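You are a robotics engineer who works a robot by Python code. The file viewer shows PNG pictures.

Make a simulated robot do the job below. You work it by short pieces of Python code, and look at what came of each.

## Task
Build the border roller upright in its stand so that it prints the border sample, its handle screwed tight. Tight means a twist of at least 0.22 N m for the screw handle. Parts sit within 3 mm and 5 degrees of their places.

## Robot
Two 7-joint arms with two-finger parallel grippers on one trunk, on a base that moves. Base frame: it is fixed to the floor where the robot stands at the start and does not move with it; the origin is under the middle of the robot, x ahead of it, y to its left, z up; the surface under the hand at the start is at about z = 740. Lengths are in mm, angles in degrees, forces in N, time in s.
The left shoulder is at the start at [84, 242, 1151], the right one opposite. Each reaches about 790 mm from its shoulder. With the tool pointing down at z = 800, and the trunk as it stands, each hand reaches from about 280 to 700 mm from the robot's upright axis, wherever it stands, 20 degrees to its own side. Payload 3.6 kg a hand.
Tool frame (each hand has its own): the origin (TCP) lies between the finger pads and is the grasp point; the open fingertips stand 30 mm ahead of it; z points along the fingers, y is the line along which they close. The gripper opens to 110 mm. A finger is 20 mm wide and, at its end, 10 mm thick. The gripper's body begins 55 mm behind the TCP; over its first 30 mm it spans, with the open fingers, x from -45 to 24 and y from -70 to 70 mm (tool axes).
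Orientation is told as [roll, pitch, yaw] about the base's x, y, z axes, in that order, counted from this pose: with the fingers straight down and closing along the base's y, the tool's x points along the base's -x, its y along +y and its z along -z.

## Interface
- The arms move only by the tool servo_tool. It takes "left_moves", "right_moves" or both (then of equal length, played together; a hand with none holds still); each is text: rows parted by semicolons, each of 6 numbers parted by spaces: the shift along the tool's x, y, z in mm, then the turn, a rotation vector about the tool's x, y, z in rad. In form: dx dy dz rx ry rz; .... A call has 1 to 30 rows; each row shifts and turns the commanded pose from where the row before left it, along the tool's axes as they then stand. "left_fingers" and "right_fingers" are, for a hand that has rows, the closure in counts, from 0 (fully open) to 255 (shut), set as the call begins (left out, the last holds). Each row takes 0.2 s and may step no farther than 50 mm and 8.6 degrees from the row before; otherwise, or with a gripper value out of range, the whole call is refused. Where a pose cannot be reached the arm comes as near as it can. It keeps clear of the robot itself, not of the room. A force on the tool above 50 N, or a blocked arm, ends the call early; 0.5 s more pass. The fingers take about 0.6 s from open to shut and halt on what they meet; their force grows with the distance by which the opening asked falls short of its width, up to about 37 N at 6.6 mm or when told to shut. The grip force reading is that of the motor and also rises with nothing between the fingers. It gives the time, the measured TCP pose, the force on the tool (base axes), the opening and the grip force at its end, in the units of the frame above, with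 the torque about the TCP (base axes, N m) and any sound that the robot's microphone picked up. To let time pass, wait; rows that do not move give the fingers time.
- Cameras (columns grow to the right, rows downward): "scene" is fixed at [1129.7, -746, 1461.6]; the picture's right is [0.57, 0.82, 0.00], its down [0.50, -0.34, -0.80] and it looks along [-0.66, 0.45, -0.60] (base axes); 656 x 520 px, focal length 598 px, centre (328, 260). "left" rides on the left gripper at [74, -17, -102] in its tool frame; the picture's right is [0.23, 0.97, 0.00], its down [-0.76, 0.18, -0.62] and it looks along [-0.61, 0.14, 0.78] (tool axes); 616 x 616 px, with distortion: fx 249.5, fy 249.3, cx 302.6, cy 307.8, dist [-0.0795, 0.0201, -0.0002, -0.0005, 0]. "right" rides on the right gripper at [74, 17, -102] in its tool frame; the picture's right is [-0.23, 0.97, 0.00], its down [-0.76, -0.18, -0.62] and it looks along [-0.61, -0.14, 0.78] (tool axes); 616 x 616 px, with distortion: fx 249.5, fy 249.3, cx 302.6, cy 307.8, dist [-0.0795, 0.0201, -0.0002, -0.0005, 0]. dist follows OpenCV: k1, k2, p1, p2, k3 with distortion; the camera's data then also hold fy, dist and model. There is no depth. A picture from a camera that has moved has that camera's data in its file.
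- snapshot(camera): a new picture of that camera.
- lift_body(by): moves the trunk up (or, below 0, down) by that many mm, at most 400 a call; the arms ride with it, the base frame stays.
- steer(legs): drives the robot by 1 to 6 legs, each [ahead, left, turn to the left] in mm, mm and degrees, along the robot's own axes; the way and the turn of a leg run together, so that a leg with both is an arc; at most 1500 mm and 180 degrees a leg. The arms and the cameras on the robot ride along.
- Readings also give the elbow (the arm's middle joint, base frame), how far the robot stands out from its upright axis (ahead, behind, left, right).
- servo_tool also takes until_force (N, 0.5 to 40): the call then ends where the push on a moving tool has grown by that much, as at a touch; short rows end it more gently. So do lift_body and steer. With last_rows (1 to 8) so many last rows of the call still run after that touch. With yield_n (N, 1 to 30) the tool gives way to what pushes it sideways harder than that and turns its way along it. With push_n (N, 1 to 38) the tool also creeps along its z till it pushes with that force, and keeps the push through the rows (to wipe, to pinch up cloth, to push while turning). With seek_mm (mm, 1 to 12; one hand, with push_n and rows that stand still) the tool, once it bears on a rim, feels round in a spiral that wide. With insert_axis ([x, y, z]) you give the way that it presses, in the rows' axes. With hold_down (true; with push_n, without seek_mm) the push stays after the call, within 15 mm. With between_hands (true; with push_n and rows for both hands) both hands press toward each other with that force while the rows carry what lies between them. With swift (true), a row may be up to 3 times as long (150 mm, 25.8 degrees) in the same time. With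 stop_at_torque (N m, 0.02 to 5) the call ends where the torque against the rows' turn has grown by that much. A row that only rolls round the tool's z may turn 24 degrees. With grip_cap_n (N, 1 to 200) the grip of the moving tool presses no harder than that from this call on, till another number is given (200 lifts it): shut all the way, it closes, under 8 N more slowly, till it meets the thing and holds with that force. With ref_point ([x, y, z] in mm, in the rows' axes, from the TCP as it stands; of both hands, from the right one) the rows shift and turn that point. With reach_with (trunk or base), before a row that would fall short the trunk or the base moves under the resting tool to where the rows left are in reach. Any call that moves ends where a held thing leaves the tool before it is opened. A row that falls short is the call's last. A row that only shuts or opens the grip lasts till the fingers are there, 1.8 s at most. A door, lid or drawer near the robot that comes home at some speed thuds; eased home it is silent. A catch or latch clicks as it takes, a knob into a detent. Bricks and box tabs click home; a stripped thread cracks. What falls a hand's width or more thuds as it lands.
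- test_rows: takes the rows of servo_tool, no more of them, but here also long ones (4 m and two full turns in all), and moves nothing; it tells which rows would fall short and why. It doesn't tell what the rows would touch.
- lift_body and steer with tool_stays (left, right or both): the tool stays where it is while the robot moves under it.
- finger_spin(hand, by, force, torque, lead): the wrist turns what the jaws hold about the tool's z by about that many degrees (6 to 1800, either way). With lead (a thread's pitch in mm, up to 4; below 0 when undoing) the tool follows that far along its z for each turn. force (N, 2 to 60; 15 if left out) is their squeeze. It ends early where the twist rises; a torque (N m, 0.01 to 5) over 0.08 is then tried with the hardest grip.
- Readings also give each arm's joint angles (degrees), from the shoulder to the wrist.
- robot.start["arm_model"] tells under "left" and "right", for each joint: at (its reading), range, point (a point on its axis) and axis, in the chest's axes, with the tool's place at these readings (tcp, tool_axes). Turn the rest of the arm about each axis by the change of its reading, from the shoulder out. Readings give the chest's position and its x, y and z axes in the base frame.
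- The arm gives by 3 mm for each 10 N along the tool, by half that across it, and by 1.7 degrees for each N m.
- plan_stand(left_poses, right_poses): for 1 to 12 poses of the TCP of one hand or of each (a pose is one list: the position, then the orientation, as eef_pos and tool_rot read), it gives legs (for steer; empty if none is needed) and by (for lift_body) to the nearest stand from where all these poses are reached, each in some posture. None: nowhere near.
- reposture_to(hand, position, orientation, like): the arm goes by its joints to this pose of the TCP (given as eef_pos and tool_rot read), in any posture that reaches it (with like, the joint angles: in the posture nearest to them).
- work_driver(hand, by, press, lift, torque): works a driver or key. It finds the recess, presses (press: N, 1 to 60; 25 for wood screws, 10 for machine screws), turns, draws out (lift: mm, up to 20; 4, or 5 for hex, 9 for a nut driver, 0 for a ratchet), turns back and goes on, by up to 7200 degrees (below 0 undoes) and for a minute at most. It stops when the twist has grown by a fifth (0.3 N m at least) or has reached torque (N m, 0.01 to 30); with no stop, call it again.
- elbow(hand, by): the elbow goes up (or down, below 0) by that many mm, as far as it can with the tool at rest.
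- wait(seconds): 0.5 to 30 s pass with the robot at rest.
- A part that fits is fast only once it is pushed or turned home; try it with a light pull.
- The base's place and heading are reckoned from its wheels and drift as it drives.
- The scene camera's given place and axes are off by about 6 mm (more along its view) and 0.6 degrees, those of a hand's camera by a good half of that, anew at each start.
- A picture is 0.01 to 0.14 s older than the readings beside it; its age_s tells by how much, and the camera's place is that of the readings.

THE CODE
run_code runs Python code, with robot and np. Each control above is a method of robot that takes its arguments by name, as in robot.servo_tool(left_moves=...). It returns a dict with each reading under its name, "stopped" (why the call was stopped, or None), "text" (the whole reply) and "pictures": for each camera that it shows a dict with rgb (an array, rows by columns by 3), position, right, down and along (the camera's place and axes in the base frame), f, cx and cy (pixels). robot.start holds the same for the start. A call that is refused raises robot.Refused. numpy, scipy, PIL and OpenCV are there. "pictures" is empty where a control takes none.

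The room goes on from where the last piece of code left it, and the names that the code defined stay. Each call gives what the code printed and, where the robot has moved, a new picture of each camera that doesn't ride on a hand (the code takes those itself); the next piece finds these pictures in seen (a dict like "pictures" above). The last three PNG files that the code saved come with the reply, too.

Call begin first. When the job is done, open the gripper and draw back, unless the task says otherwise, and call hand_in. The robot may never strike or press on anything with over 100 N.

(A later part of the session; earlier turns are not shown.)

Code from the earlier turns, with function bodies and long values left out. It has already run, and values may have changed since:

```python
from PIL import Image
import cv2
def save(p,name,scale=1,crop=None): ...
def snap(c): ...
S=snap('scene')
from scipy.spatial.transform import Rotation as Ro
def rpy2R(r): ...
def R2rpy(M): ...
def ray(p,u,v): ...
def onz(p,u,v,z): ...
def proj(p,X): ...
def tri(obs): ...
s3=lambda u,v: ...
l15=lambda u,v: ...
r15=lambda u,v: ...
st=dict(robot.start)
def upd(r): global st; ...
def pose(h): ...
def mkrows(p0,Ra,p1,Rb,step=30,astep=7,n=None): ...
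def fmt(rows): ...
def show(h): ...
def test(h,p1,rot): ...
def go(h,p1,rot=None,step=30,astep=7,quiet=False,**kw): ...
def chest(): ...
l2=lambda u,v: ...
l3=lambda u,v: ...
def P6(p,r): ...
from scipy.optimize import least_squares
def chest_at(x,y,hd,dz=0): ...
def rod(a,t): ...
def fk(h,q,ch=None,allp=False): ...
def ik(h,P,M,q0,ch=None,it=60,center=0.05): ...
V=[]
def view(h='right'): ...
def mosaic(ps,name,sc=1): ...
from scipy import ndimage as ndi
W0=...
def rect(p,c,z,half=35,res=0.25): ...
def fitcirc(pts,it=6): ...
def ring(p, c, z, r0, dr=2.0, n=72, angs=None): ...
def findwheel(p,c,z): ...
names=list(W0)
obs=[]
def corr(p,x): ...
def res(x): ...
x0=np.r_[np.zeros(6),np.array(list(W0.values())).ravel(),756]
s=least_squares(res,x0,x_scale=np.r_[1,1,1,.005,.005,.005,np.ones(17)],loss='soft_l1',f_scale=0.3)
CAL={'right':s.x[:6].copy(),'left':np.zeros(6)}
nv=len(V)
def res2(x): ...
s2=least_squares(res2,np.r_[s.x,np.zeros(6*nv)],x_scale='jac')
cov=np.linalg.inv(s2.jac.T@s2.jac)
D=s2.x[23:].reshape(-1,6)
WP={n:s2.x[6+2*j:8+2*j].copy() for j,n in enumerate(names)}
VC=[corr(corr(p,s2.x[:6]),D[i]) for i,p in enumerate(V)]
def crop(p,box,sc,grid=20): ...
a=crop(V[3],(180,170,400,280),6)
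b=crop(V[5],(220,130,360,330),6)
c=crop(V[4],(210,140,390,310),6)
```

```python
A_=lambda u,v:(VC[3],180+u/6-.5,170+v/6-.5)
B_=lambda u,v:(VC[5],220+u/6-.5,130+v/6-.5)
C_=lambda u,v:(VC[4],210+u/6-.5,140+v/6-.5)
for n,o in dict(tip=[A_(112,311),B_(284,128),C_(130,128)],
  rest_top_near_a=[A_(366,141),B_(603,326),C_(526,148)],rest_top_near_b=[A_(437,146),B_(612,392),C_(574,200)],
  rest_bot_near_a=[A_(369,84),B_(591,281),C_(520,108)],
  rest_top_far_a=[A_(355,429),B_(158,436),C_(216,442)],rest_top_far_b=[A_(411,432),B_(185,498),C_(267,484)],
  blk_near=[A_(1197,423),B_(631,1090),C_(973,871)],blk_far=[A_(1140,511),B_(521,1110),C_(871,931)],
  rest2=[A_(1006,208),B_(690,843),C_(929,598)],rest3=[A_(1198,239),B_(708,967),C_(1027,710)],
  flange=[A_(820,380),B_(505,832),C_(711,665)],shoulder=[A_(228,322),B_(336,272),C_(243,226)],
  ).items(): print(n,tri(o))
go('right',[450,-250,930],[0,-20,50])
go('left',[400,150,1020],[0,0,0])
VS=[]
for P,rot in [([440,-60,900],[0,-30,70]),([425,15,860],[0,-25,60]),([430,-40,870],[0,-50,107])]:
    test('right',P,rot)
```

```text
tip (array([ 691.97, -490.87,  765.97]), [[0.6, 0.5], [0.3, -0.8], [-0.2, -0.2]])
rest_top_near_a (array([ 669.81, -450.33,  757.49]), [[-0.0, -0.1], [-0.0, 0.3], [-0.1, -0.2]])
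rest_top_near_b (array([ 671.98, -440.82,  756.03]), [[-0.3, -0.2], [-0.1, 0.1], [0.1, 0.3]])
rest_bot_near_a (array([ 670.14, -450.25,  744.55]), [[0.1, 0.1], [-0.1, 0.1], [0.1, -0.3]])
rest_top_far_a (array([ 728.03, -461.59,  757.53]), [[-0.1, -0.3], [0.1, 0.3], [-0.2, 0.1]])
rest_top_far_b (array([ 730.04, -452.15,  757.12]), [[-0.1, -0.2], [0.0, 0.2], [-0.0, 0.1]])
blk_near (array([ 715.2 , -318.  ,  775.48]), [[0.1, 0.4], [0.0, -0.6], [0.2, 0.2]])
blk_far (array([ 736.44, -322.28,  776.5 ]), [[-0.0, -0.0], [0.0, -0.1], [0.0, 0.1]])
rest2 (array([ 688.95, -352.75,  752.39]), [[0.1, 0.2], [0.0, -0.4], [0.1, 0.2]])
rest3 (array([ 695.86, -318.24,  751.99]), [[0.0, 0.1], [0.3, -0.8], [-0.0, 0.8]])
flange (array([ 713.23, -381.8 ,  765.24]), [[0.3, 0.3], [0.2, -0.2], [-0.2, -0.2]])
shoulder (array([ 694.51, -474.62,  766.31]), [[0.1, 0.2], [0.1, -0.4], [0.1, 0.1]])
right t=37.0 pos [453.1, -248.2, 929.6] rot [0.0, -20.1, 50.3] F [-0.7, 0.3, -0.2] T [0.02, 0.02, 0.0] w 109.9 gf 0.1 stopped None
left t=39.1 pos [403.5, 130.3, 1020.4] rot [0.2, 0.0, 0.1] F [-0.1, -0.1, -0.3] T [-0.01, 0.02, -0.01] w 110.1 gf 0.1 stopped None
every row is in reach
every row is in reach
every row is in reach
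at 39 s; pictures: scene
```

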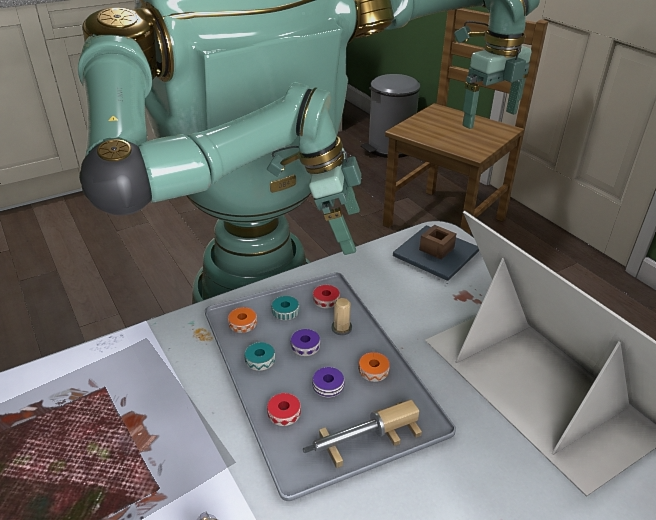

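```python
print(st['left_joint angles'])
go('left',[400,230,1040],[0,0,40]);print(st['left_joint angles'])
for P,rot in [([440,-60,900],[0,-30,70]),([455,30,860],[0,-25,60]),([425,-10,850],[0,-50,107]),([440,-10,850],[0,-20,107])]:
    go('right',P,rot);VS.append(view());print(st['right_joint angles'],st['right_elbow'],st['chest position'])
mosaic(VS,'M.png',1.3)
```

```text
[125.7, 86.8, -105.8, 134.2, -122.0, 118.7, -172.6]
left t=40.8 pos [400.6, 229.0, 1039.3] rot [-0.6, 0.1, 39.7] F [-0.4, 0.6, -1.2] T [0.02, -0.03, -0.01] w 110.1 gf 0.0 stopped None
[124.6, 97.4, -98.8, 122.3, -132.2, 132.2, -162.7]
right t=42.8 pos [437.7, -59.1, 899.2] rot [0.0, -29.7, 70.1] F [-0.4, 0.7, 0.2] T [0.02, -0.03, 0.01] w 109.9 gf 0.2 stopped None
[79.2, -1.6, -88.3, 102.0, 78.1, -84.6, 58.4] [438.7, -435.7, 1044.0] [129.4, -229.3, 1156.3]
right t=44.2 pos [456.3, 27.5, 860.3] rot [-0.1, -25.2, 59.8] F [0.3, -0.4, -0.4] T [-0.01, 0.03, 0.01] w 109.9 gf 0.1 stopped None
[76.3, -21.5, -90.4, 71.9, 75.9, -83.3, 59.7] [404.9, -329.6, 1037.3] [129.5, -229.4, 1156.3]
right t=46.2 pos [425.1, -9.2, 850.9] rot [-0.4, -50.1, 107.3] F [-0.2, 0.1, -0.3] T [-0.02, -0.01, -0.01] w 109.9 gf 0.1 stopped None
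[65.4, -1.9, -83.8, 83.4, 94.6, -55.8, -19.1] [403.2, -433.9, 980.8] [129.5, -229.0, 1156.3]
right t=47.9 pos [440.5, -9.9, 850.1] rot [0.5, -20.1, 107.0] F [0.7, -0.5, -0.4] T [0.01, 0.01, -0.04] w 109.9 gf 0.1 stopped None
[81.4, -16.0, -93.4, 71.3, 102.2, -79.6, 2.1] [424.6, -355.5, 1058.5] [129.5, -229.1, 1156.2]
at 48 s; pictures: scene, M.png
```

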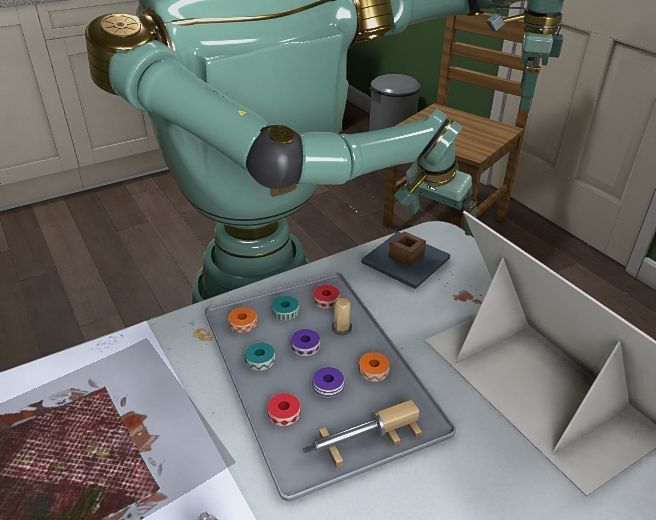

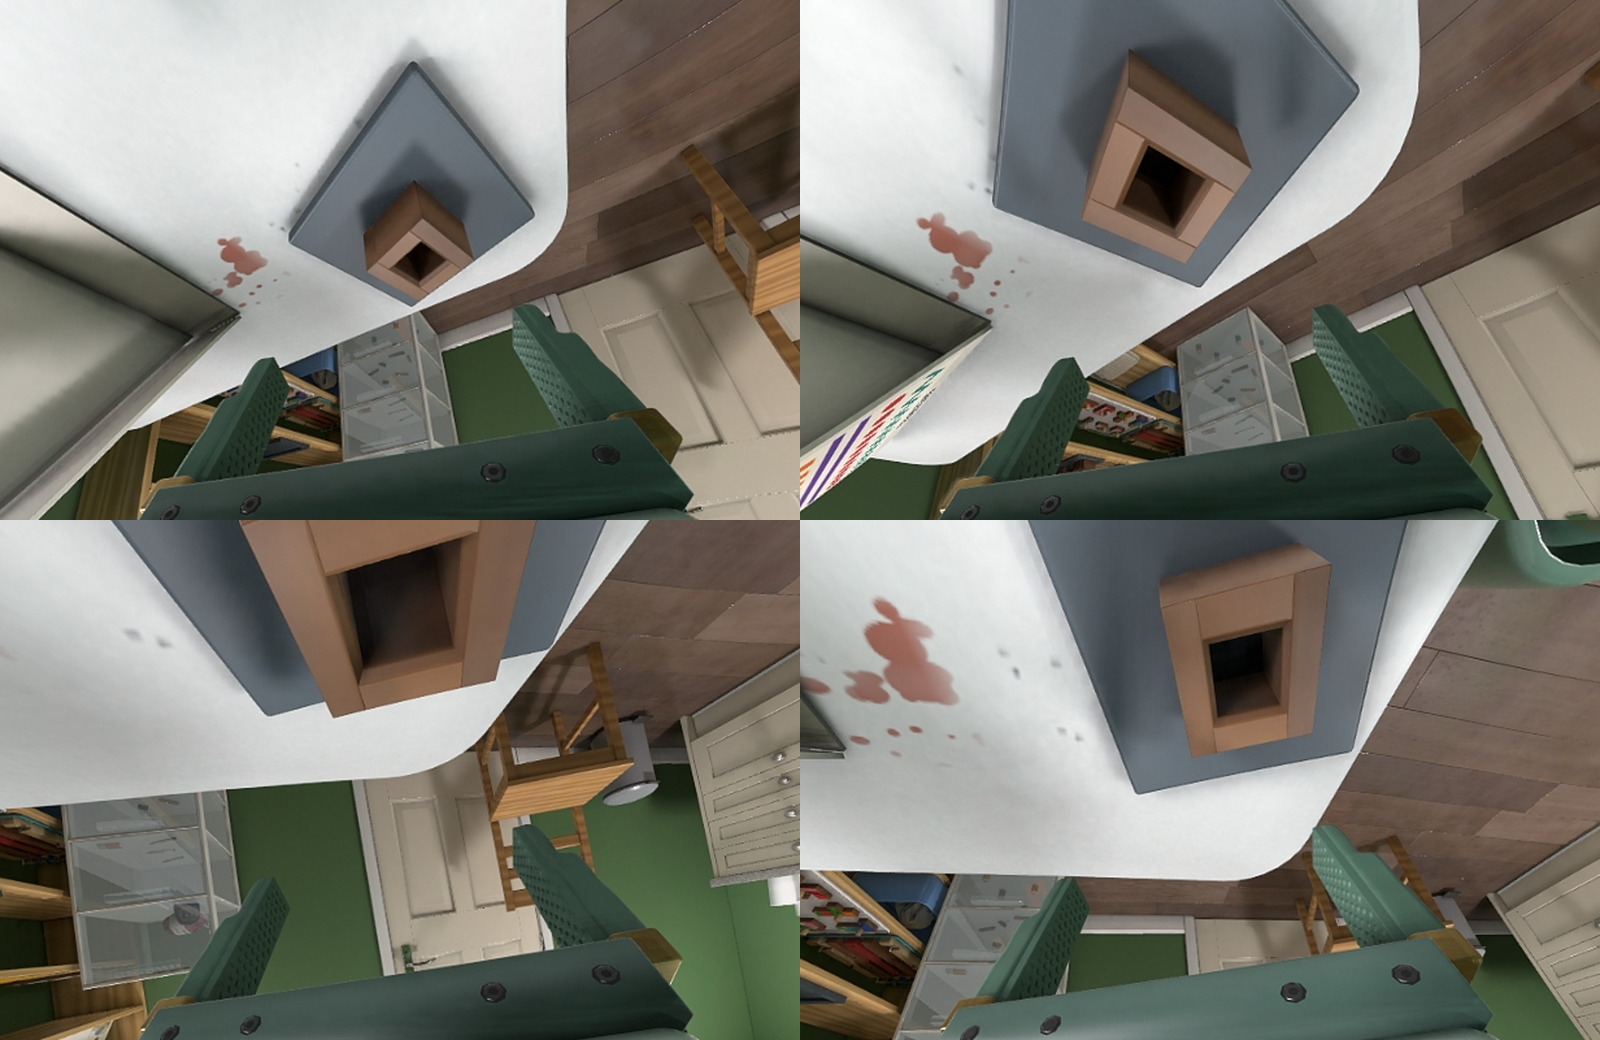

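```python
S2=seen['scene']
VSC=[corr(p,CAL['right']) for p in VS]
m=lambda i,u,v:(VSC[i],(u-(i%2)*800)/1.3,(v-(i//2)*520)/1.3)
for i,uv in enumerate([(420,262),(1164,187),(403,612),(1248,672)]):
    print(i,'hole',onz(*m(i,*uv),782),'cam',VSC[i]['position'])
print('scene before',onz(S,437.5,234.5,782),'after',onz(S2,406.5,240.5,782))
for i,c in [(0,[(413,62),(535,214),(289,238)]),(1,[(1359,91),(1199,287),(994,207)]),(2,[(270,716)]),(3,[(1137,794),(1354,751)])]:
    print(i,[onz(*m(i,*uv),748) for uv in c])
print('stain',[onz(*m(i,*uv),740) for i,uv in [(0,(240,258)),(1,(958,243)),(3,(912,665))]])
im=Image.new('RGB',(1400,800))
im.paste(Image.fromarray(S['rgb']).crop((350,150,525,350)).resize((700,800),Image.LANCZOS),(0,0))
im.paste(Image.fromarray(S2['rgb']).crop((350,150,525,350)).resize((700,800),Image.LANCZOS),(700,0));im.save('A.png')
```

```text
0 hole [438.29   3.23 782.  ] cam [ 381.93 -162.41  952.76]
1 hole [437.38  -0.65 782.  ] cam [386.04 -59.12 922.94]
2 hole [419.37 -66.6  782.  ] cam [ 445.57 -136.23  858.98]
3 hole [419.54 -69.96 782.  ] cam [ 456.29 -116.75  921.12]
scene before [445.51 -12.32 782.  ] after [426.4  -76.64 782.  ]
0 [array([392.59, -82.28, 748.  ]), array([356.16,  45.55, 748.  ]), array([516.38, -45.38, 748.  ])]
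1 [array([357.11,  43.82, 748.  ]), array([483.4 ,  80.26, 748.  ]), array([519.9 , -44.77, 748.  ])]
2 [array([464.29,  14.46, 748.  ])]
3 [array([465.31,  11.4 , 748.  ]), array([337.93, -23.56, 748.  ])]
stain [array([566.13, -51.45, 740.  ]), array([563.62, -51.3 , 740.  ]), array([564.26, -52.07, 740.  ])]
at 48 s; pictures: A.png
```

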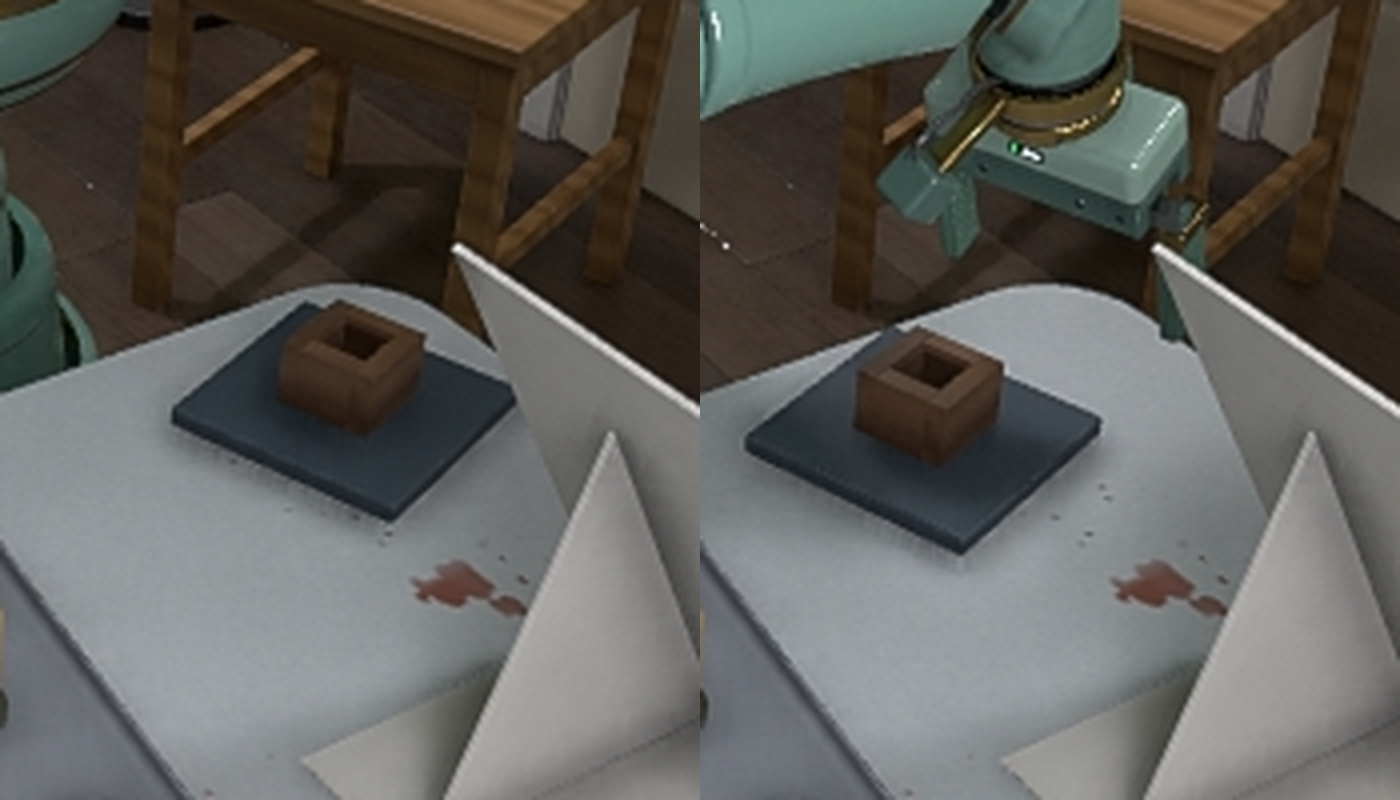

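```python
for P,rot in [([420,-90,890],[0,-15,107]),([420,-70,880],[0,-15,50])]:
    r=go('right',P,rot);VS.append(view());print(r['text'][-200:])
VSC=[corr(p,CAL['right']) for p in VS]
cs=[(438,1)]*2+[(419.5,-69)]*4
ims=[rect(p,c,782,40,0.2)[0] for p,c in zip(VSC,cs)]
Image.fromarray(np.vstack([np.hstack(ims[:3]),np.hstack(ims[3:])])).save('M.png')
```

```text
right t=49.3 pos [418.6, -89.9, 890.2] rot [-0.4, -14.9, 107.1] F [-0.6, 0.2, -0.6] T [-0.01, 0.01, 0.03] w 109.9 gf 0.0 stopped None
eading: [64.7, -227.8, -0.2]
stands out: [453.0, 316.0, 618.0, 298.0]
chest position: [129.5, -228.9, 1156.2]
chest axes: [[0.9843, -0.0012, -0.1766], [0.0012, 1.0, -0.0003], [0.1766, 0.0001, 0.9843]]
right t=51.5 pos [421.9, -69.8, 880.0] rot [0.0, -14.6, 49.7] F [0.7, 0.9, -0.1] T [0.02, 0.0, 0.01] w 109.9 gf 0.1 stopped None
eading: [64.7, -227.8, -0.2]
stands out: [442.0, 316.0, 618.0, 304.0]
chest position: [129.4, -228.9, 1156.3]
chest axes: [[0.9843, -0.0012, -0.1765], [0.0012, 1.0, -0.0003], [0.1765, 0.0001, 0.9843]]
at 52 s; pictures: scene, M.png
```

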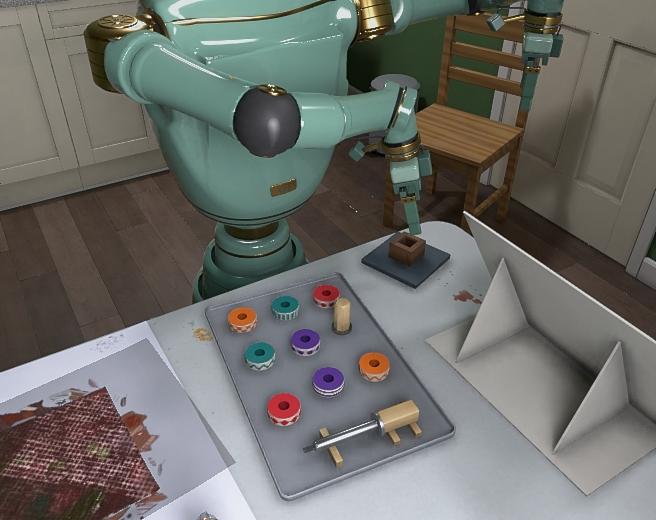

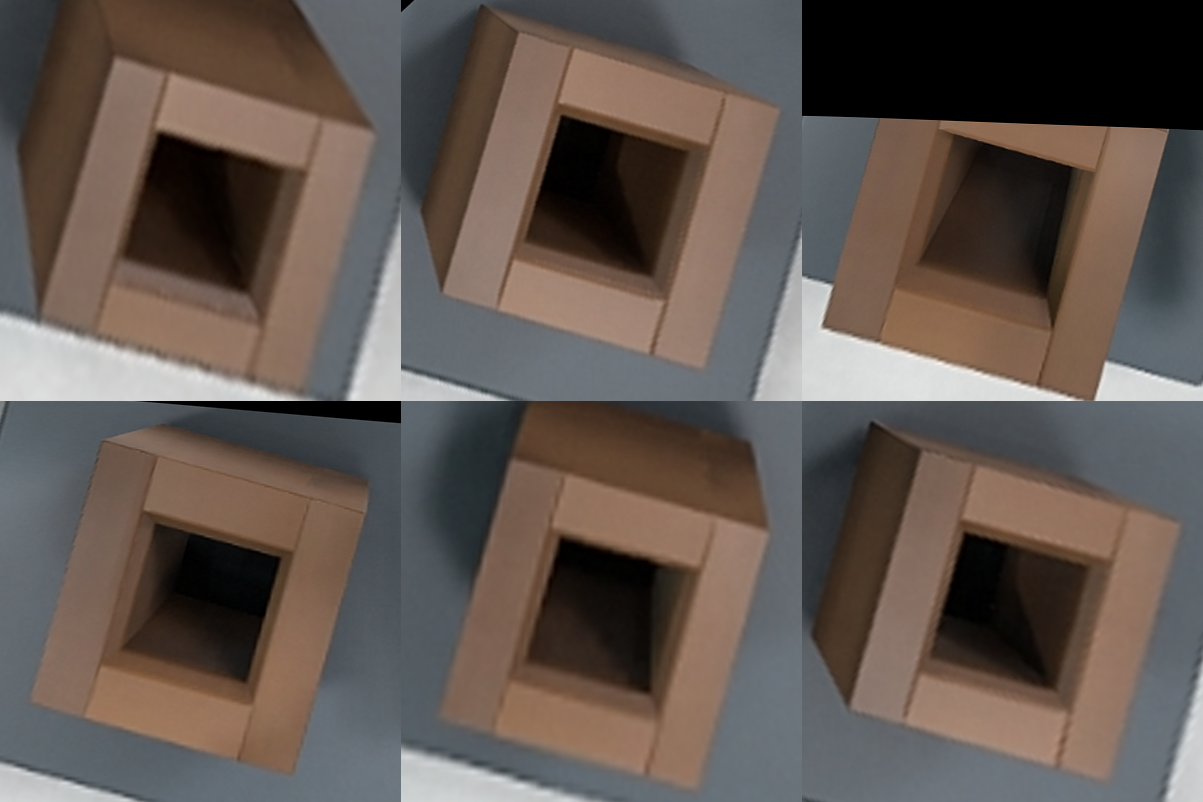

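```python
def rp(i,u,v):
    u-=401*(i%3);v-=401*(i//3)
    uv=proj(VSC[i],[cs[i][0]-40+u*.2,cs[i][1]-40+v*.2,782])[0];return (VSC[i],uv[0],uv[1])
cn=[[(3,103,442),(4,511,460),(5,920,450)],[(3,363,512),(4,767,531),(5,1180,520),(2,1167,130)],[(3,293,774),(4,697,790),(5,1109,781),(2,1097,400)],[(3,31,701),(4,439,718),(5,850,709),(2,822,328)]]
X=[]
for c in cn:
    t=tri([rp(*a) for a in c]);print(t);X.append(t[0])
X=np.array(X);print(X.mean(0),[ (round(np.linalg.norm(X[(k+1)%4]-X[k]),1),round(np.degrees(np.arctan2(*(X[(k+1)%4]-X[k])[1::-1]))%90,1)) for k in range(4)])
for c in [[(0,115,56),(1,518,32)],[(0,375,130),(1,779,106)],[(0,41,319),(1,443,291)]]: print(tri([rp(*a) for a in c]))
print('socket foot',tri([rp(1,483,5),(VSC[0],414/1.3,180/1.3)]))
print('plate corner',tri([(VSC[0],535/1.3,214/1.3),(VSC[1],559/1.3,91/1.3)]))
```

```text
(array([ 401.97, -100.44,  787.04]), [[-0.7, 3.5], [0.5, -0.9], [-0.8, 0.4]])
(array([451.96, -87.07, 787.83]), [[0.7, 3.2], [0.0, -0.9], [-0.6, 0.2], [0.0, -0.2]])
(array([438.61, -36.03, 786.81]), [[0.0, 2.0], [-0.1, -0.6], [-0.5, 0.1], [0.8, -0.6]])
(array([388.14, -50.46, 787.53]), [[-0.2, 2.2], [0.4, -0.5], [-0.8, 0.1], [0.0, -0.7]])
[420.17 -68.5  787.3 ] [(np.float64(51.8), np.float64(15.0)), (np.float64(52.8), np.float64(14.7)), (np.float64(52.5), np.float64(16.0)), (np.float64(51.9), np.float64(15.5))]
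(array([419.27, -34.12, 790.04]), [[-0.1, 0.1], [0.2, -0.3]])
(array([468.59, -20.17, 790.16]), [[0.0, -0.1], [-0.0, 0.1]])
(array([404.81,  13.43, 792.37]), [[-0.1, 0.0], [0.1, -0.1]])
socket foot (array([419.38, -33.99, 755.06]), [[0.5, -0.9], [-0.4, 0.4]])
plate corner (array([357.12,  41.95, 751.38]), [[-0.6, 0.1], [1.0, -0.6]])
at 52 s; pictures: none, as the robot has not moved
```

```python
def wcount(w): return int(round(255*(1-w/110.)))
def grip(h,c,n=4,**kw):
    r=upd(robot.servo_tool(**{h+'_moves':'; '.join(['0 0 0 0 0 0']*n),h+'_fingers':c},**kw));show(h);return r
go('right',[420.2,-68.5,850],[0,0,15.3],right_fingers=wcount(85))
p=view();save(p,'A.png',1.5)
print(st['right_joint angles'])
```

```text
right t=53.3 pos [419.0, -69.0, 850.2] rot [0.2, 0.1, 15.6] F [-1.0, -0.6, -0.9] T [0.02, 0.01, -0.02] w 84.9 gf 0.0 stopped None
[95.8, -18.5, -107.3, 79.8, 114.3, -87.3, 109.0]
at 53 s; pictures: scene, A.png
```

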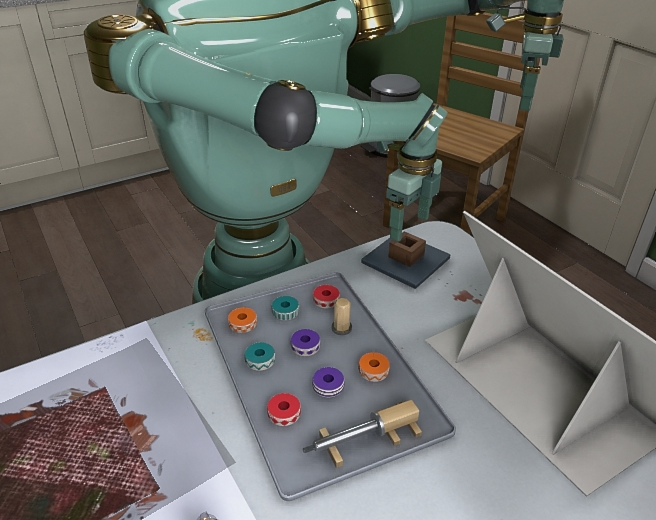

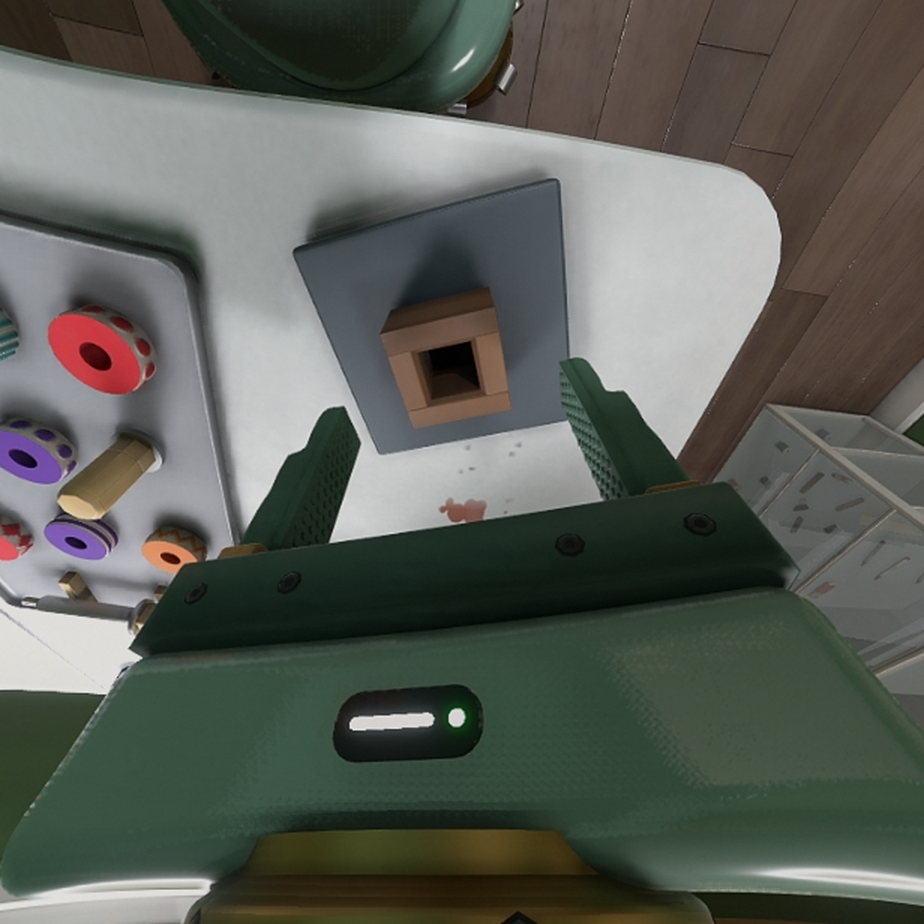

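```python
test('right',[428.5,-35.5,797],[0,0,15.3])
r=go('right',[420.2,-68.5,797],[0,0,15.3],step=10,until_force=8)
if not r['stopped']:
    grip('right',255,n=6,grip_cap_n=25)
    P,M=pose('right')
    r=go('right',P+[2,8,0],None,step=2,until_force=16);print(r['text'])
p=view();save(p,'A.png',1.5)
```

```text
every row is in reach
right t=55.8 pos [419.9, -68.1, 795.0] rot [-0.2, -0.2, 15.1] F [0.5, 0.5, 0.4] T [0.02, 0.03, 0.02] w 84.9 gf 0.1 stopped None
right t=58.4 pos [420.0, -68.4, 796.5] rot [-0.1, -0.4, 15.2] F [-0.7, -3.7, 1.3] T [0.07, 0.0, 0.01] w 51.9 gf 21.8 stopped None
right t=59.9 pos [422.5, -66.5, 795.5] rot [-0.1, -0.3, 15.5] F [0.8, -0.4, 1.7] T [-0.22, 0.04, 0.03] w 51.9 gf 22.3 stopped stopped in row 5 (right hand): the force on the tool changed by as much as was asked; the commanded pose now lies on the row's line, as far along as the tool got
time_s: 59.9
left_eef_pos: [400.0, 229.7, 1040.6]
left_tool_rot: [-0.6, 0.2, 39.7]
left_ft_force: [-0.1, 0.0, 0.1]
left_ft_torque: [0.01, 0.01, 0.01]
left_width: 110.1
left_finger_force: 0.0
left_joint angles: [124.7, 97.4, -96.8, 122.2, -132.9, 134.6, -164.1]
left_elbow: [140.9, 325.9, 1148.2]
right_eef_pos: [422.5, -66.5, 795.5]
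right_tool_rot: [-0.1, -0.3, 15.5]
right_ft_force: [0.8, -0.4, 1.7]
right_ft_torque: [-0.22, 0.04, 0.03]
right_width: 51.9
right_finger_force: 22.3
right_joint angles: [88.6, -20.3, -111.5, 73.7, 107.8, -83.5, 105.7]
right_elbow: [420.3, -338.2, 1088.5]
right joints allow a turn about the tool's z of: [70.0, -280.0]
trunk travel left (down, up): [-270.0, 493.0]
robot x, y, heading: [64.7, -227.6, -0.1]
stands out: [426.0, 316.0, 618.0, 310.0]
chest position: [129.5, -228.8, 1156.3]
chest axes: [[0.9843, -0.0008, -0.1766], [0.0008, 1.0, -0.0003], [0.1766, 0.0001, 0.9843]]
stopped in row 5 (right hand): the force on the tool changed by as much as was asked; the commanded pose now lies on the row's line, as far along as the tool got
at 60 s; pictures: scene, A.png
```

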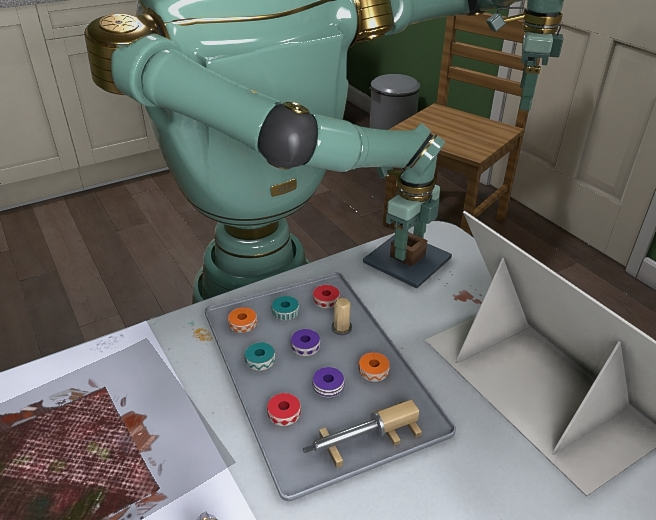

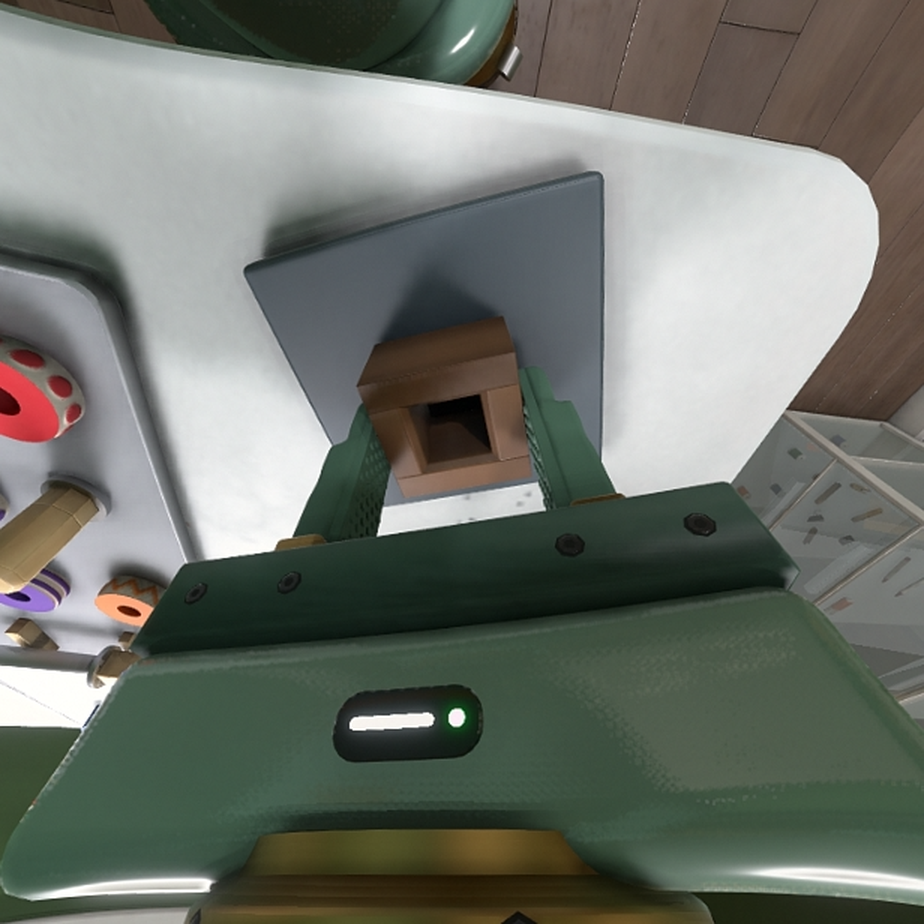

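```python
def rel(h,d,rv=(0,0,0),n=1,quiet=False,**kw):
    # shift d in base axes, turn rv (deg, base axes), from the commanded pose
    P,M=pose(h);M2=Ro.from_rotvec(np.radians(rv)).as_matrix()@M
    rows=mkrows(P,M,P+np.array(d,float),M2,n=n)
    r=upd(robot.servo_tool(**{h+'_moves':fmt(rows)},**kw))
    if not quiet: show(h)
    return r
grip('right',255,n=3,grip_cap_n=200)
rel('right',[0,0,3],n=3)
rel('right',[1.5,8,0],n=4,until_force=25)
```

```text
right t=60.5 pos [422.5, -66.6, 795.5] rot [0.0, -0.3, 15.5] F [2.8, 3.8, 0.7] T [-0.8, 0.01, 0.03] w 51.9 gf 37.4 stopped None
right t=61.2 pos [420.2, -65.8, 796.6] rot [0.1, -0.4, 15.5] F [1.0, -1.0, -6.4] T [0.55, 0.1, 0.04] w 51.9 gf 36.5 stopped None
right t=62.4 pos [422.1, -60.0, 795.6] rot [0.1, -0.3, 15.5] F [0.3, -1.5, -9.9] T [0.26, -0.2, 0.02] w 51.9 gf 36.8 stopped None
at 62 s; pictures: scene
```

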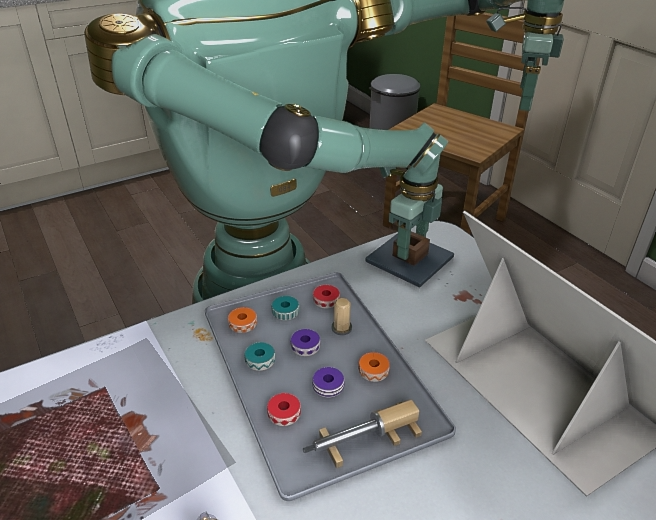

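```python
rel('right',[6,24,0],n=10,until_force=25)
r=upd(robot.wait(seconds=0.5));show('right')
rel('right',[0,0,-2.5],n=2)
grip('right',wcount(80),n=3)
P,M=pose('right');print(st['right_joint angles'])
go('right',P+[0,0,55],None,step=15)
VS2=[]
go('right',[428,-45,870],[0,-15,60]);VS2.append(view())
go('right',[428,-60,880],[0,-20,105]);VS2.append(view())
go('right',[425,-20,880],[0,-25,105]);VS2.append(view())
mosaic(VS2,'M.png',1.2)
```

```text
right t=64.9 pos [427.5, -34.7, 795.8] rot [0.1, -0.3, 15.5] F [-1.6, 1.6, -9.0] T [-0.11, -0.4, 0.06] w 51.9 gf 37.1 stopped None
right t=65.4 pos [427.8, -34.8, 795.8] rot [0.1, -0.3, 15.5] F [-1.2, 1.2, -7.5] T [-0.32, -0.34, 0.01] w 51.9 gf 37.1 stopped None
right t=65.8 pos [428.0, -35.0, 795.9] rot [0.1, -0.4, 15.4] F [-2.4, 2.9, 0.2] T [-0.31, -0.37, 0.2] w 51.9 gf 37.4 stopped None
right t=66.8 pos [428.2, -35.2, 797.0] rot [0.0, -0.1, 15.3] F [-0.6, 0.0, 0.3] T [-0.02, 0.01, -0.01] w 79.6 gf 0.0 stopped None
[68.6, -23.4, -89.2, 62.4, 92.1, -107.1, 104.8]
right t=68.2 pos [427.3, -35.7, 852.0] rot [0.0, -0.1, 15.3] F [0.5, 0.3, 0.4] T [0.01, 0.01, 0.0] w 79.6 gf 0.0 stopped None
right t=69.9 pos [428.7, -45.9, 870.2] rot [-0.1, -15.3, 60.0] F [0.8, -0.2, -0.8] T [0.02, 0.02, 0.0] w 79.6 gf 0.1 stopped None
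right t=71.7 pos [429.5, -59.8, 880.9] rot [0.4, -19.8, 104.7] F [0.6, -0.7, 0.8] T [0.01, 0.04, -0.01] w 79.6 gf 0.0 stopped None
right t=72.6 pos [424.3, -18.8, 878.9] rot [0.0, -24.9, 105.1] F [-1.0, 0.2, 0.0] T [0.0, 0.0, -0.02] w 79.6 gf 0.1 stopped None
at 73 s; pictures: scene, M.png
```

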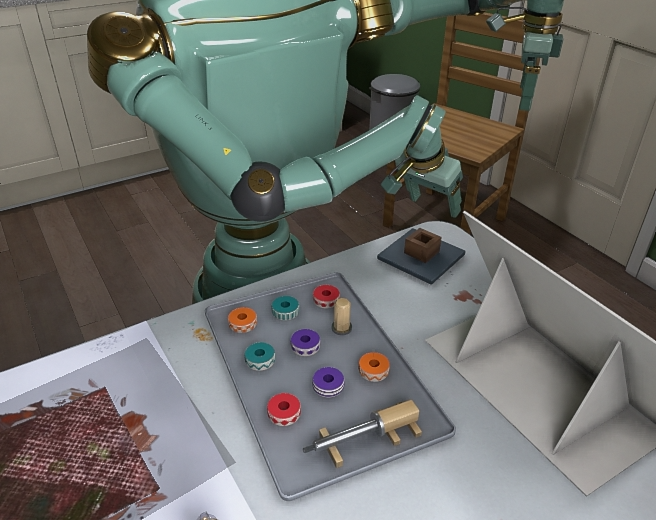

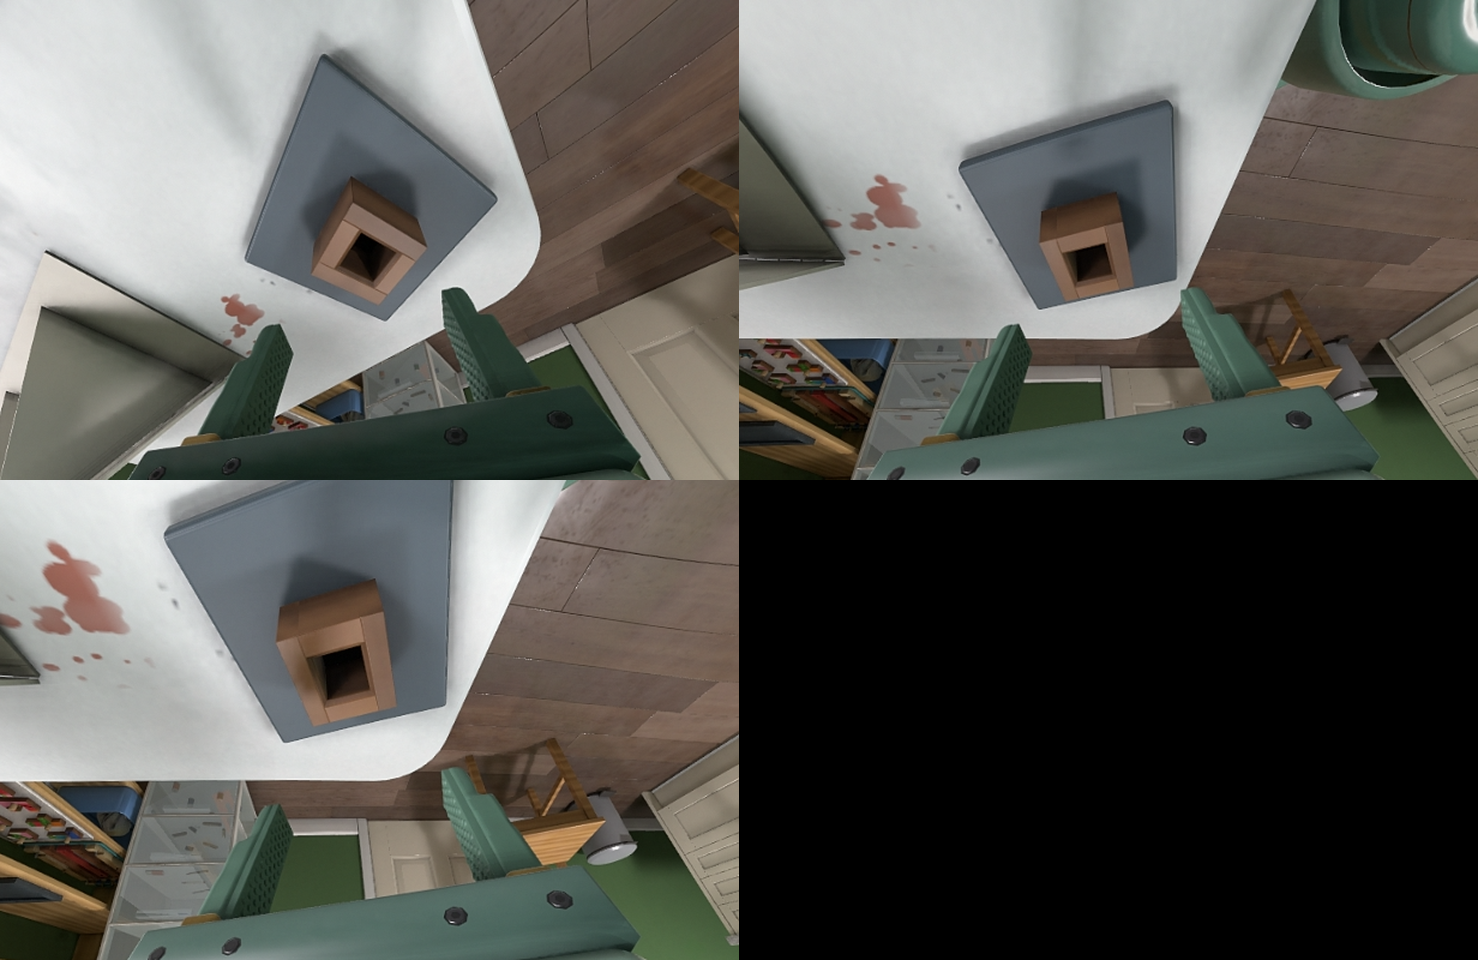

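```python
def edgepts(p,P0,nrm,dr=2.5,sig=6):
    # P0 (n,3) points, nrm (n,3) search directions; returns offsets of the strongest edge
    rr=np.arange(-dr,dr,0.05);X=P0[:,None,:]+nrm[:,None,:]*rr[None,:,None]
    uv=proj(p,X.reshape(-1,3)).reshape(len(P0),len(rr),2);im=p['rgb'].astype(float)
    pr=np.stack([ndi.map_coordinates(im[...,k],[uv[...,1],uv[...,0]],order=1) for k in range(3)],-1)
    g=np.linalg.norm(ndi.gaussian_filter1d(pr,sig,axis=1,order=1,mode='nearest'),axis=2)
    return rr[g.argmax(1)],g.max(1)
def fitsq(p,c,yaw,z,h=26.,dr=2.5,sides=range(4)):
    c=np.array(c,float)
    for it in range(3):
        A=[];b=[]
        for k in sides:
            a=np.radians(yaw+90*k);n=np.array([np.cos(a),np.sin(a),0]);t=np.array([-n[1],n[0],0]);s=np.linspace(-0.85*h,0.85*h,15)
            o,g=edgepts(p,np.r_[c,z]+n*h+np.outer(s,t),np.tile(n,(15,1)),dr if it==0 else 1.5)
            for si,oi in zip(s,o): A.append([n[0],n[1],-si,1]);b.append(oi)
        A=np.array(A);b=np.array(b)
        x=least_squares(lambda x:A@x-b,np.zeros(4),loss='cauchy',f_scale=0.2).x
        c=c+x[:2];yaw+=np.degrees(x[2]);h+=x[3]
    return c,round(yaw,2),round(h,2),round(float(np.median(np.abs(A@x-b))),2)
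for p in VS2:
    for z in(787,789): print(z,fitsq(corr(p,CAL['right']),(428,-35.5),15.3,z))
tip=np.array([692,-490.9,766.]);ax=np.array([33.8,170.8,0]);ax/=np.linalg.norm(ax);yawA=np.degrees(np.arctan2(ax[1],ax[0]))
G=tip+85*ax;rotG=[0,30,yawA+180];MG=rpy2R(rotG);PG=G-MG[:,2]*16.5
print(G,PG,MG,'rim',onz(*B_(420,1145),750),onz(*B_(0,340),750))
q=st['right_joint angles']
for P,rot in [([480,-300,930],[0,0,120]),([560,-420,930],[0,0,180]),(PG+[0,0,70],rotG),(PG,rotG),(PG+[-100,0,130],rotG),([520,-350,930],[0,0,180]),([470,-200,930],[0,-10,105]),([430,-50,920],[0,-60,105.3]),([430,-50,850],[0,-60,105.3])]:
    q,e,mg,el=ik('right',np.array(P,float),rpy2R(rot),q);print(np.round(P),rot,q.round(),round(e,1),round(mg),el.round())
```

```text
787 (array([428.83, -33.25]), np.float64(15.45), np.float64(26.43), 0.06)
789 (array([428.03, -34.33]), np.float64(15.44), np.float64(26.11), 0.06)
787 (array([428.26, -31.78]), np.float64(15.07), np.float64(26.38), 0.09)
789 (array([428.36, -33.35]), np.float64(15.1), np.float64(26.1), 0.11)
787 (array([428.03, -33.65]), np.float64(15.29), np.float64(26.34), 0.1)
789 (array([428.14, -34.91]), np.float64(15.3), np.float64(26.0), 0.1)
[ 708.5  -407.52  766.  ] [ 706.9  -415.61  780.29] [[ 0.17  0.98  0.1 ]
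 [ 0.85 -0.19  0.49]
 [ 0.5  -0.   -0.87]] rim [ 775.94 -284.26  750.  ] [ 741.65 -479.    750.  ]
[ 480 -300  930] [0, 0, 120] [  98.   27.  -94.  114.  119. -104.    0.] 0.0 30 [ 439. -586. 1142.]
[ 560 -420  930] [0, 0, 180] [  94.   42.  -88.  104.  120. -108.  -84.] 0.0 40 [ 397. -659. 1128.]
[ 707. -416.  850.] [0, 30, np.float64(258.8062336239847)] [  62.   15.  -24.   55.   91. -109. -171.] 211.4 1 [ 402. -543.  984.]
[ 707. -416.  780.] [0, 30, np.float64(258.8062336239847)] [  61.   15.  -32.   44.   90.  -93. -171.] 284.8 1 [ 401. -538.  981.]
[ 607. -416.  910.] [0, 30, np.float64(258.8062336239847)] [  45.   14.   -8.   95.  110. -147. -171.] 13.2 1 [ 346. -546.  922.]
[ 520 -350  930] [0, 0, 180] [  96.   34.  -91.  110.  120. -107.  -70.] 0.0 34 [ 421. -622. 1131.]
[ 470 -200  930] [0, -10, 105] [ 94.  14. -90. 106. 116. -97.  15.] 0.0 37 [ 455. -520. 1119.]
[430 -50 920] [0, -60, 105.3] [ 60.   7. -70.  97.  97. -62. -17.] 0.0 30 [ 392. -480.  956.]
[430 -50 850] [0, -60, 105.3] [ 51.   6. -70.  90.  96. -60. -30.] 0.0 29 [ 360. -474.  922.]
at 73 s; pictures: none, as the robot has not moved
```

```python
SOCK=np.array([428.2,-34.6]);SYAW=15.3
q=st['right_joint angles']
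for P,rot in [([480,-300,930],[0,0,60]),([600,-420,930],[0,0,-20]),([650,-420,900],[0,15,-70]),(PG+[0,0,70],rotG),(PG,rotG),(PG+[-100,0,130],rotG),([520,-350,930],[0,0,-20]),([470,-200,930],[0,-10,70]),([430,-50,920],[0,-60,105.3]),([430,-50,850],[0,-60,105.3]),([430,-50,850],[0,-60,15.3])]:
    q,e,mg,el=ik('right',np.array(P,float),rpy2R(rot),q);print(np.round(P),rot,q.round(),round(e,1),round(mg),el.round())
```

```text
[ 480 -300  930] [0, 0, 60] [  99.   27.  -95.  114.  119. -104.   60.] 0.0 30 [ 439. -586. 1143.]
[ 600 -420  930] [0, 0, -20] [  97.   38.  -92.   93.  121. -105.  108.] 0.0 43 [ 412. -639. 1138.]
[ 650 -420  900] [0, 15, -70] [ 89.  33. -84.  71. 127. -99. 136.] 0.0 36 [ 421. -617. 1104.]
[ 707. -416.  850.] [0, 30, np.float64(258.8062336239847)] [ 76.  28. -66.  55. 116. -84. 143.] 0.0 29 [ 414. -596. 1044.]
[ 707. -416.  780.] [0, 30, np.float64(258.8062336239847)] [ 66.  20. -51.  42. 104. -84. 133.] 0.0 39 [ 408. -556. 1001.]
[ 607. -416.  910.] [0, 30, np.float64(258.8062336239847)] [ 91.  50. -91.  95. 121. -68. 159.] 0.0 13 [ 368. -691. 1117.]
[ 520 -350  930] [0, 0, -20] [ 103.   34. -100.  110.  120.  -98.  126.] 0.0 34 [ 423. -620. 1162.]
[ 470 -200  930] [0, -10, 70] [ 94.  14. -90. 110. 109. -98.  55.] 0.0 34 [ 455. -520. 1118.]
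[430 -50 920] [0, -60, 105.3] [ 60.   7. -70.  97.  97. -61. -18.] 0.0 30 [ 392. -481.  957.]
[430 -50 850] [0, -60, 105.3] [ 51.   6. -70.  90.  96. -60. -30.] 0.0 29 [ 360. -474.  922.]
[430 -50 850] [0, -60, 15.3] [ 19. -15. -73.  95. -18. -93.  83.] 0.0 8 [ 200. -362.  863.]
at 73 s; pictures: none, as the robot has not moved
```

```python
def J(h='right'): print('   q',st[h+'_joint angles'],'elbow',st[h+'_elbow'])
go('right',[470,-280,930],[0,-5,60],right_fingers=wcount(44));J()
go('right',[600,-420,920],[0,0,-20]);J()
go('right',[660,-420,890],[0,15,-70]);J()
go('right',PG+[0,0,60],rotG);J()
p=corr(view(),CAL['right'])
def overlay(p,lines,name,box=(0,0,616,616),sc=2,pts=()):
    from PIL import ImageDraw
    im=Image.fromarray(p['rgb']).crop(box).resize((int((box[2]-box[0])*sc),int((box[3]-box[1])*sc)),Image.BICUBIC);d=ImageDraw.Draw(im)
    for ln in lines:
        uv=(proj(p,ln)+.5-np.array(box[:2]))*sc;d.line([tuple(x) for x in uv],fill=(255,0,255),width=1)
    for X in pts:
        u,v=(proj(p,X)[0]+.5-np.array(box[:2]))*sc;d.ellipse([u-3,v-3,u+3,v+3],outline=(0,255,0))
    if name: im.save(name)
    return im
def seg(a,b,n=10): return np.linspace(np.array(a,float),np.array(b,float),n)
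def axle_lines(tip,ax,e1):
    e2=np.cross(ax,e1);L=[];a=np.linspace(0,2*np.pi,40)
    for s,r in[(0,4),(17,8),(111.5,8),(111.5,17)]: L.append(tip+s*ax+r*(np.outer(np.cos(a),e1)+np.outer(np.sin(a),e2)))
    cs_=[12*(e1*i+e2*j) for i,j in[(1,1),(1,-1),(-1,-1),(-1,1)]]
    for k in range(4):
        L.append(seg(tip+116.5*ax+cs_[k],tip+174.5*ax+cs_[k]));L.append(seg(tip+174.5*ax+cs_[k],tip+174.5*ax+cs_[(k+1)%4]))
    return L
overlay(p,axle_lines(tip,ax,np.array([0,0,1.])),'A.png',(150,50,450,400),3.5)
```

```text
right t=75.1 pos [468.6, -279.4, 931.2] rot [-0.3, -5.4, 60.0] F [0.6, 0.1, 0.9] T [0.0, 0.0, 0.03] w 44.1 gf 0.1 stopped None
   q [85.2, 25.5, -80.6, 118.1, 114.8, -115.5, 68.7] elbow [433.1, -579.0, 1081.5]
right t=78.0 pos [600.3, -423.3, 916.9] rot [-0.1, 0.0, -20.2] F [0.6, -0.5, -0.3] T [-0.02, 0.01, -0.03] w 44.1 gf 0.0 stopped None
   q [91.3, 37.8, -85.6, 92.6, 117.8, -108.6, 109.5] elbow [411.5, -638.6, 1115.3]
right t=80.0 pos [659.1, -417.8, 890.0] rot [-0.3, 15.0, -70.3] F [-0.1, -0.2, -0.6] T [0.0, -0.01, -0.06] w 44.1 gf 0.0 stopped None
   q [89.4, 30.7, -85.7, 66.2, 126.6, -97.9, 133.7] elbow [424.2, -605.2, 1103.6]
right t=81.4 pos [706.8, -416.3, 839.8] rot [0.1, 30.0, -100.7] F [0.4, -0.2, 0.2] T [0.0, -0.01, 0.01] w 44.1 gf 0.1 stopped None
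   q [80.4, 29.0, -79.4, 53.6, 123.9, -76.4, 138.1] elbow [417.8, -597.4, 1060.2]
at 81 s; pictures: scene, A.png
```

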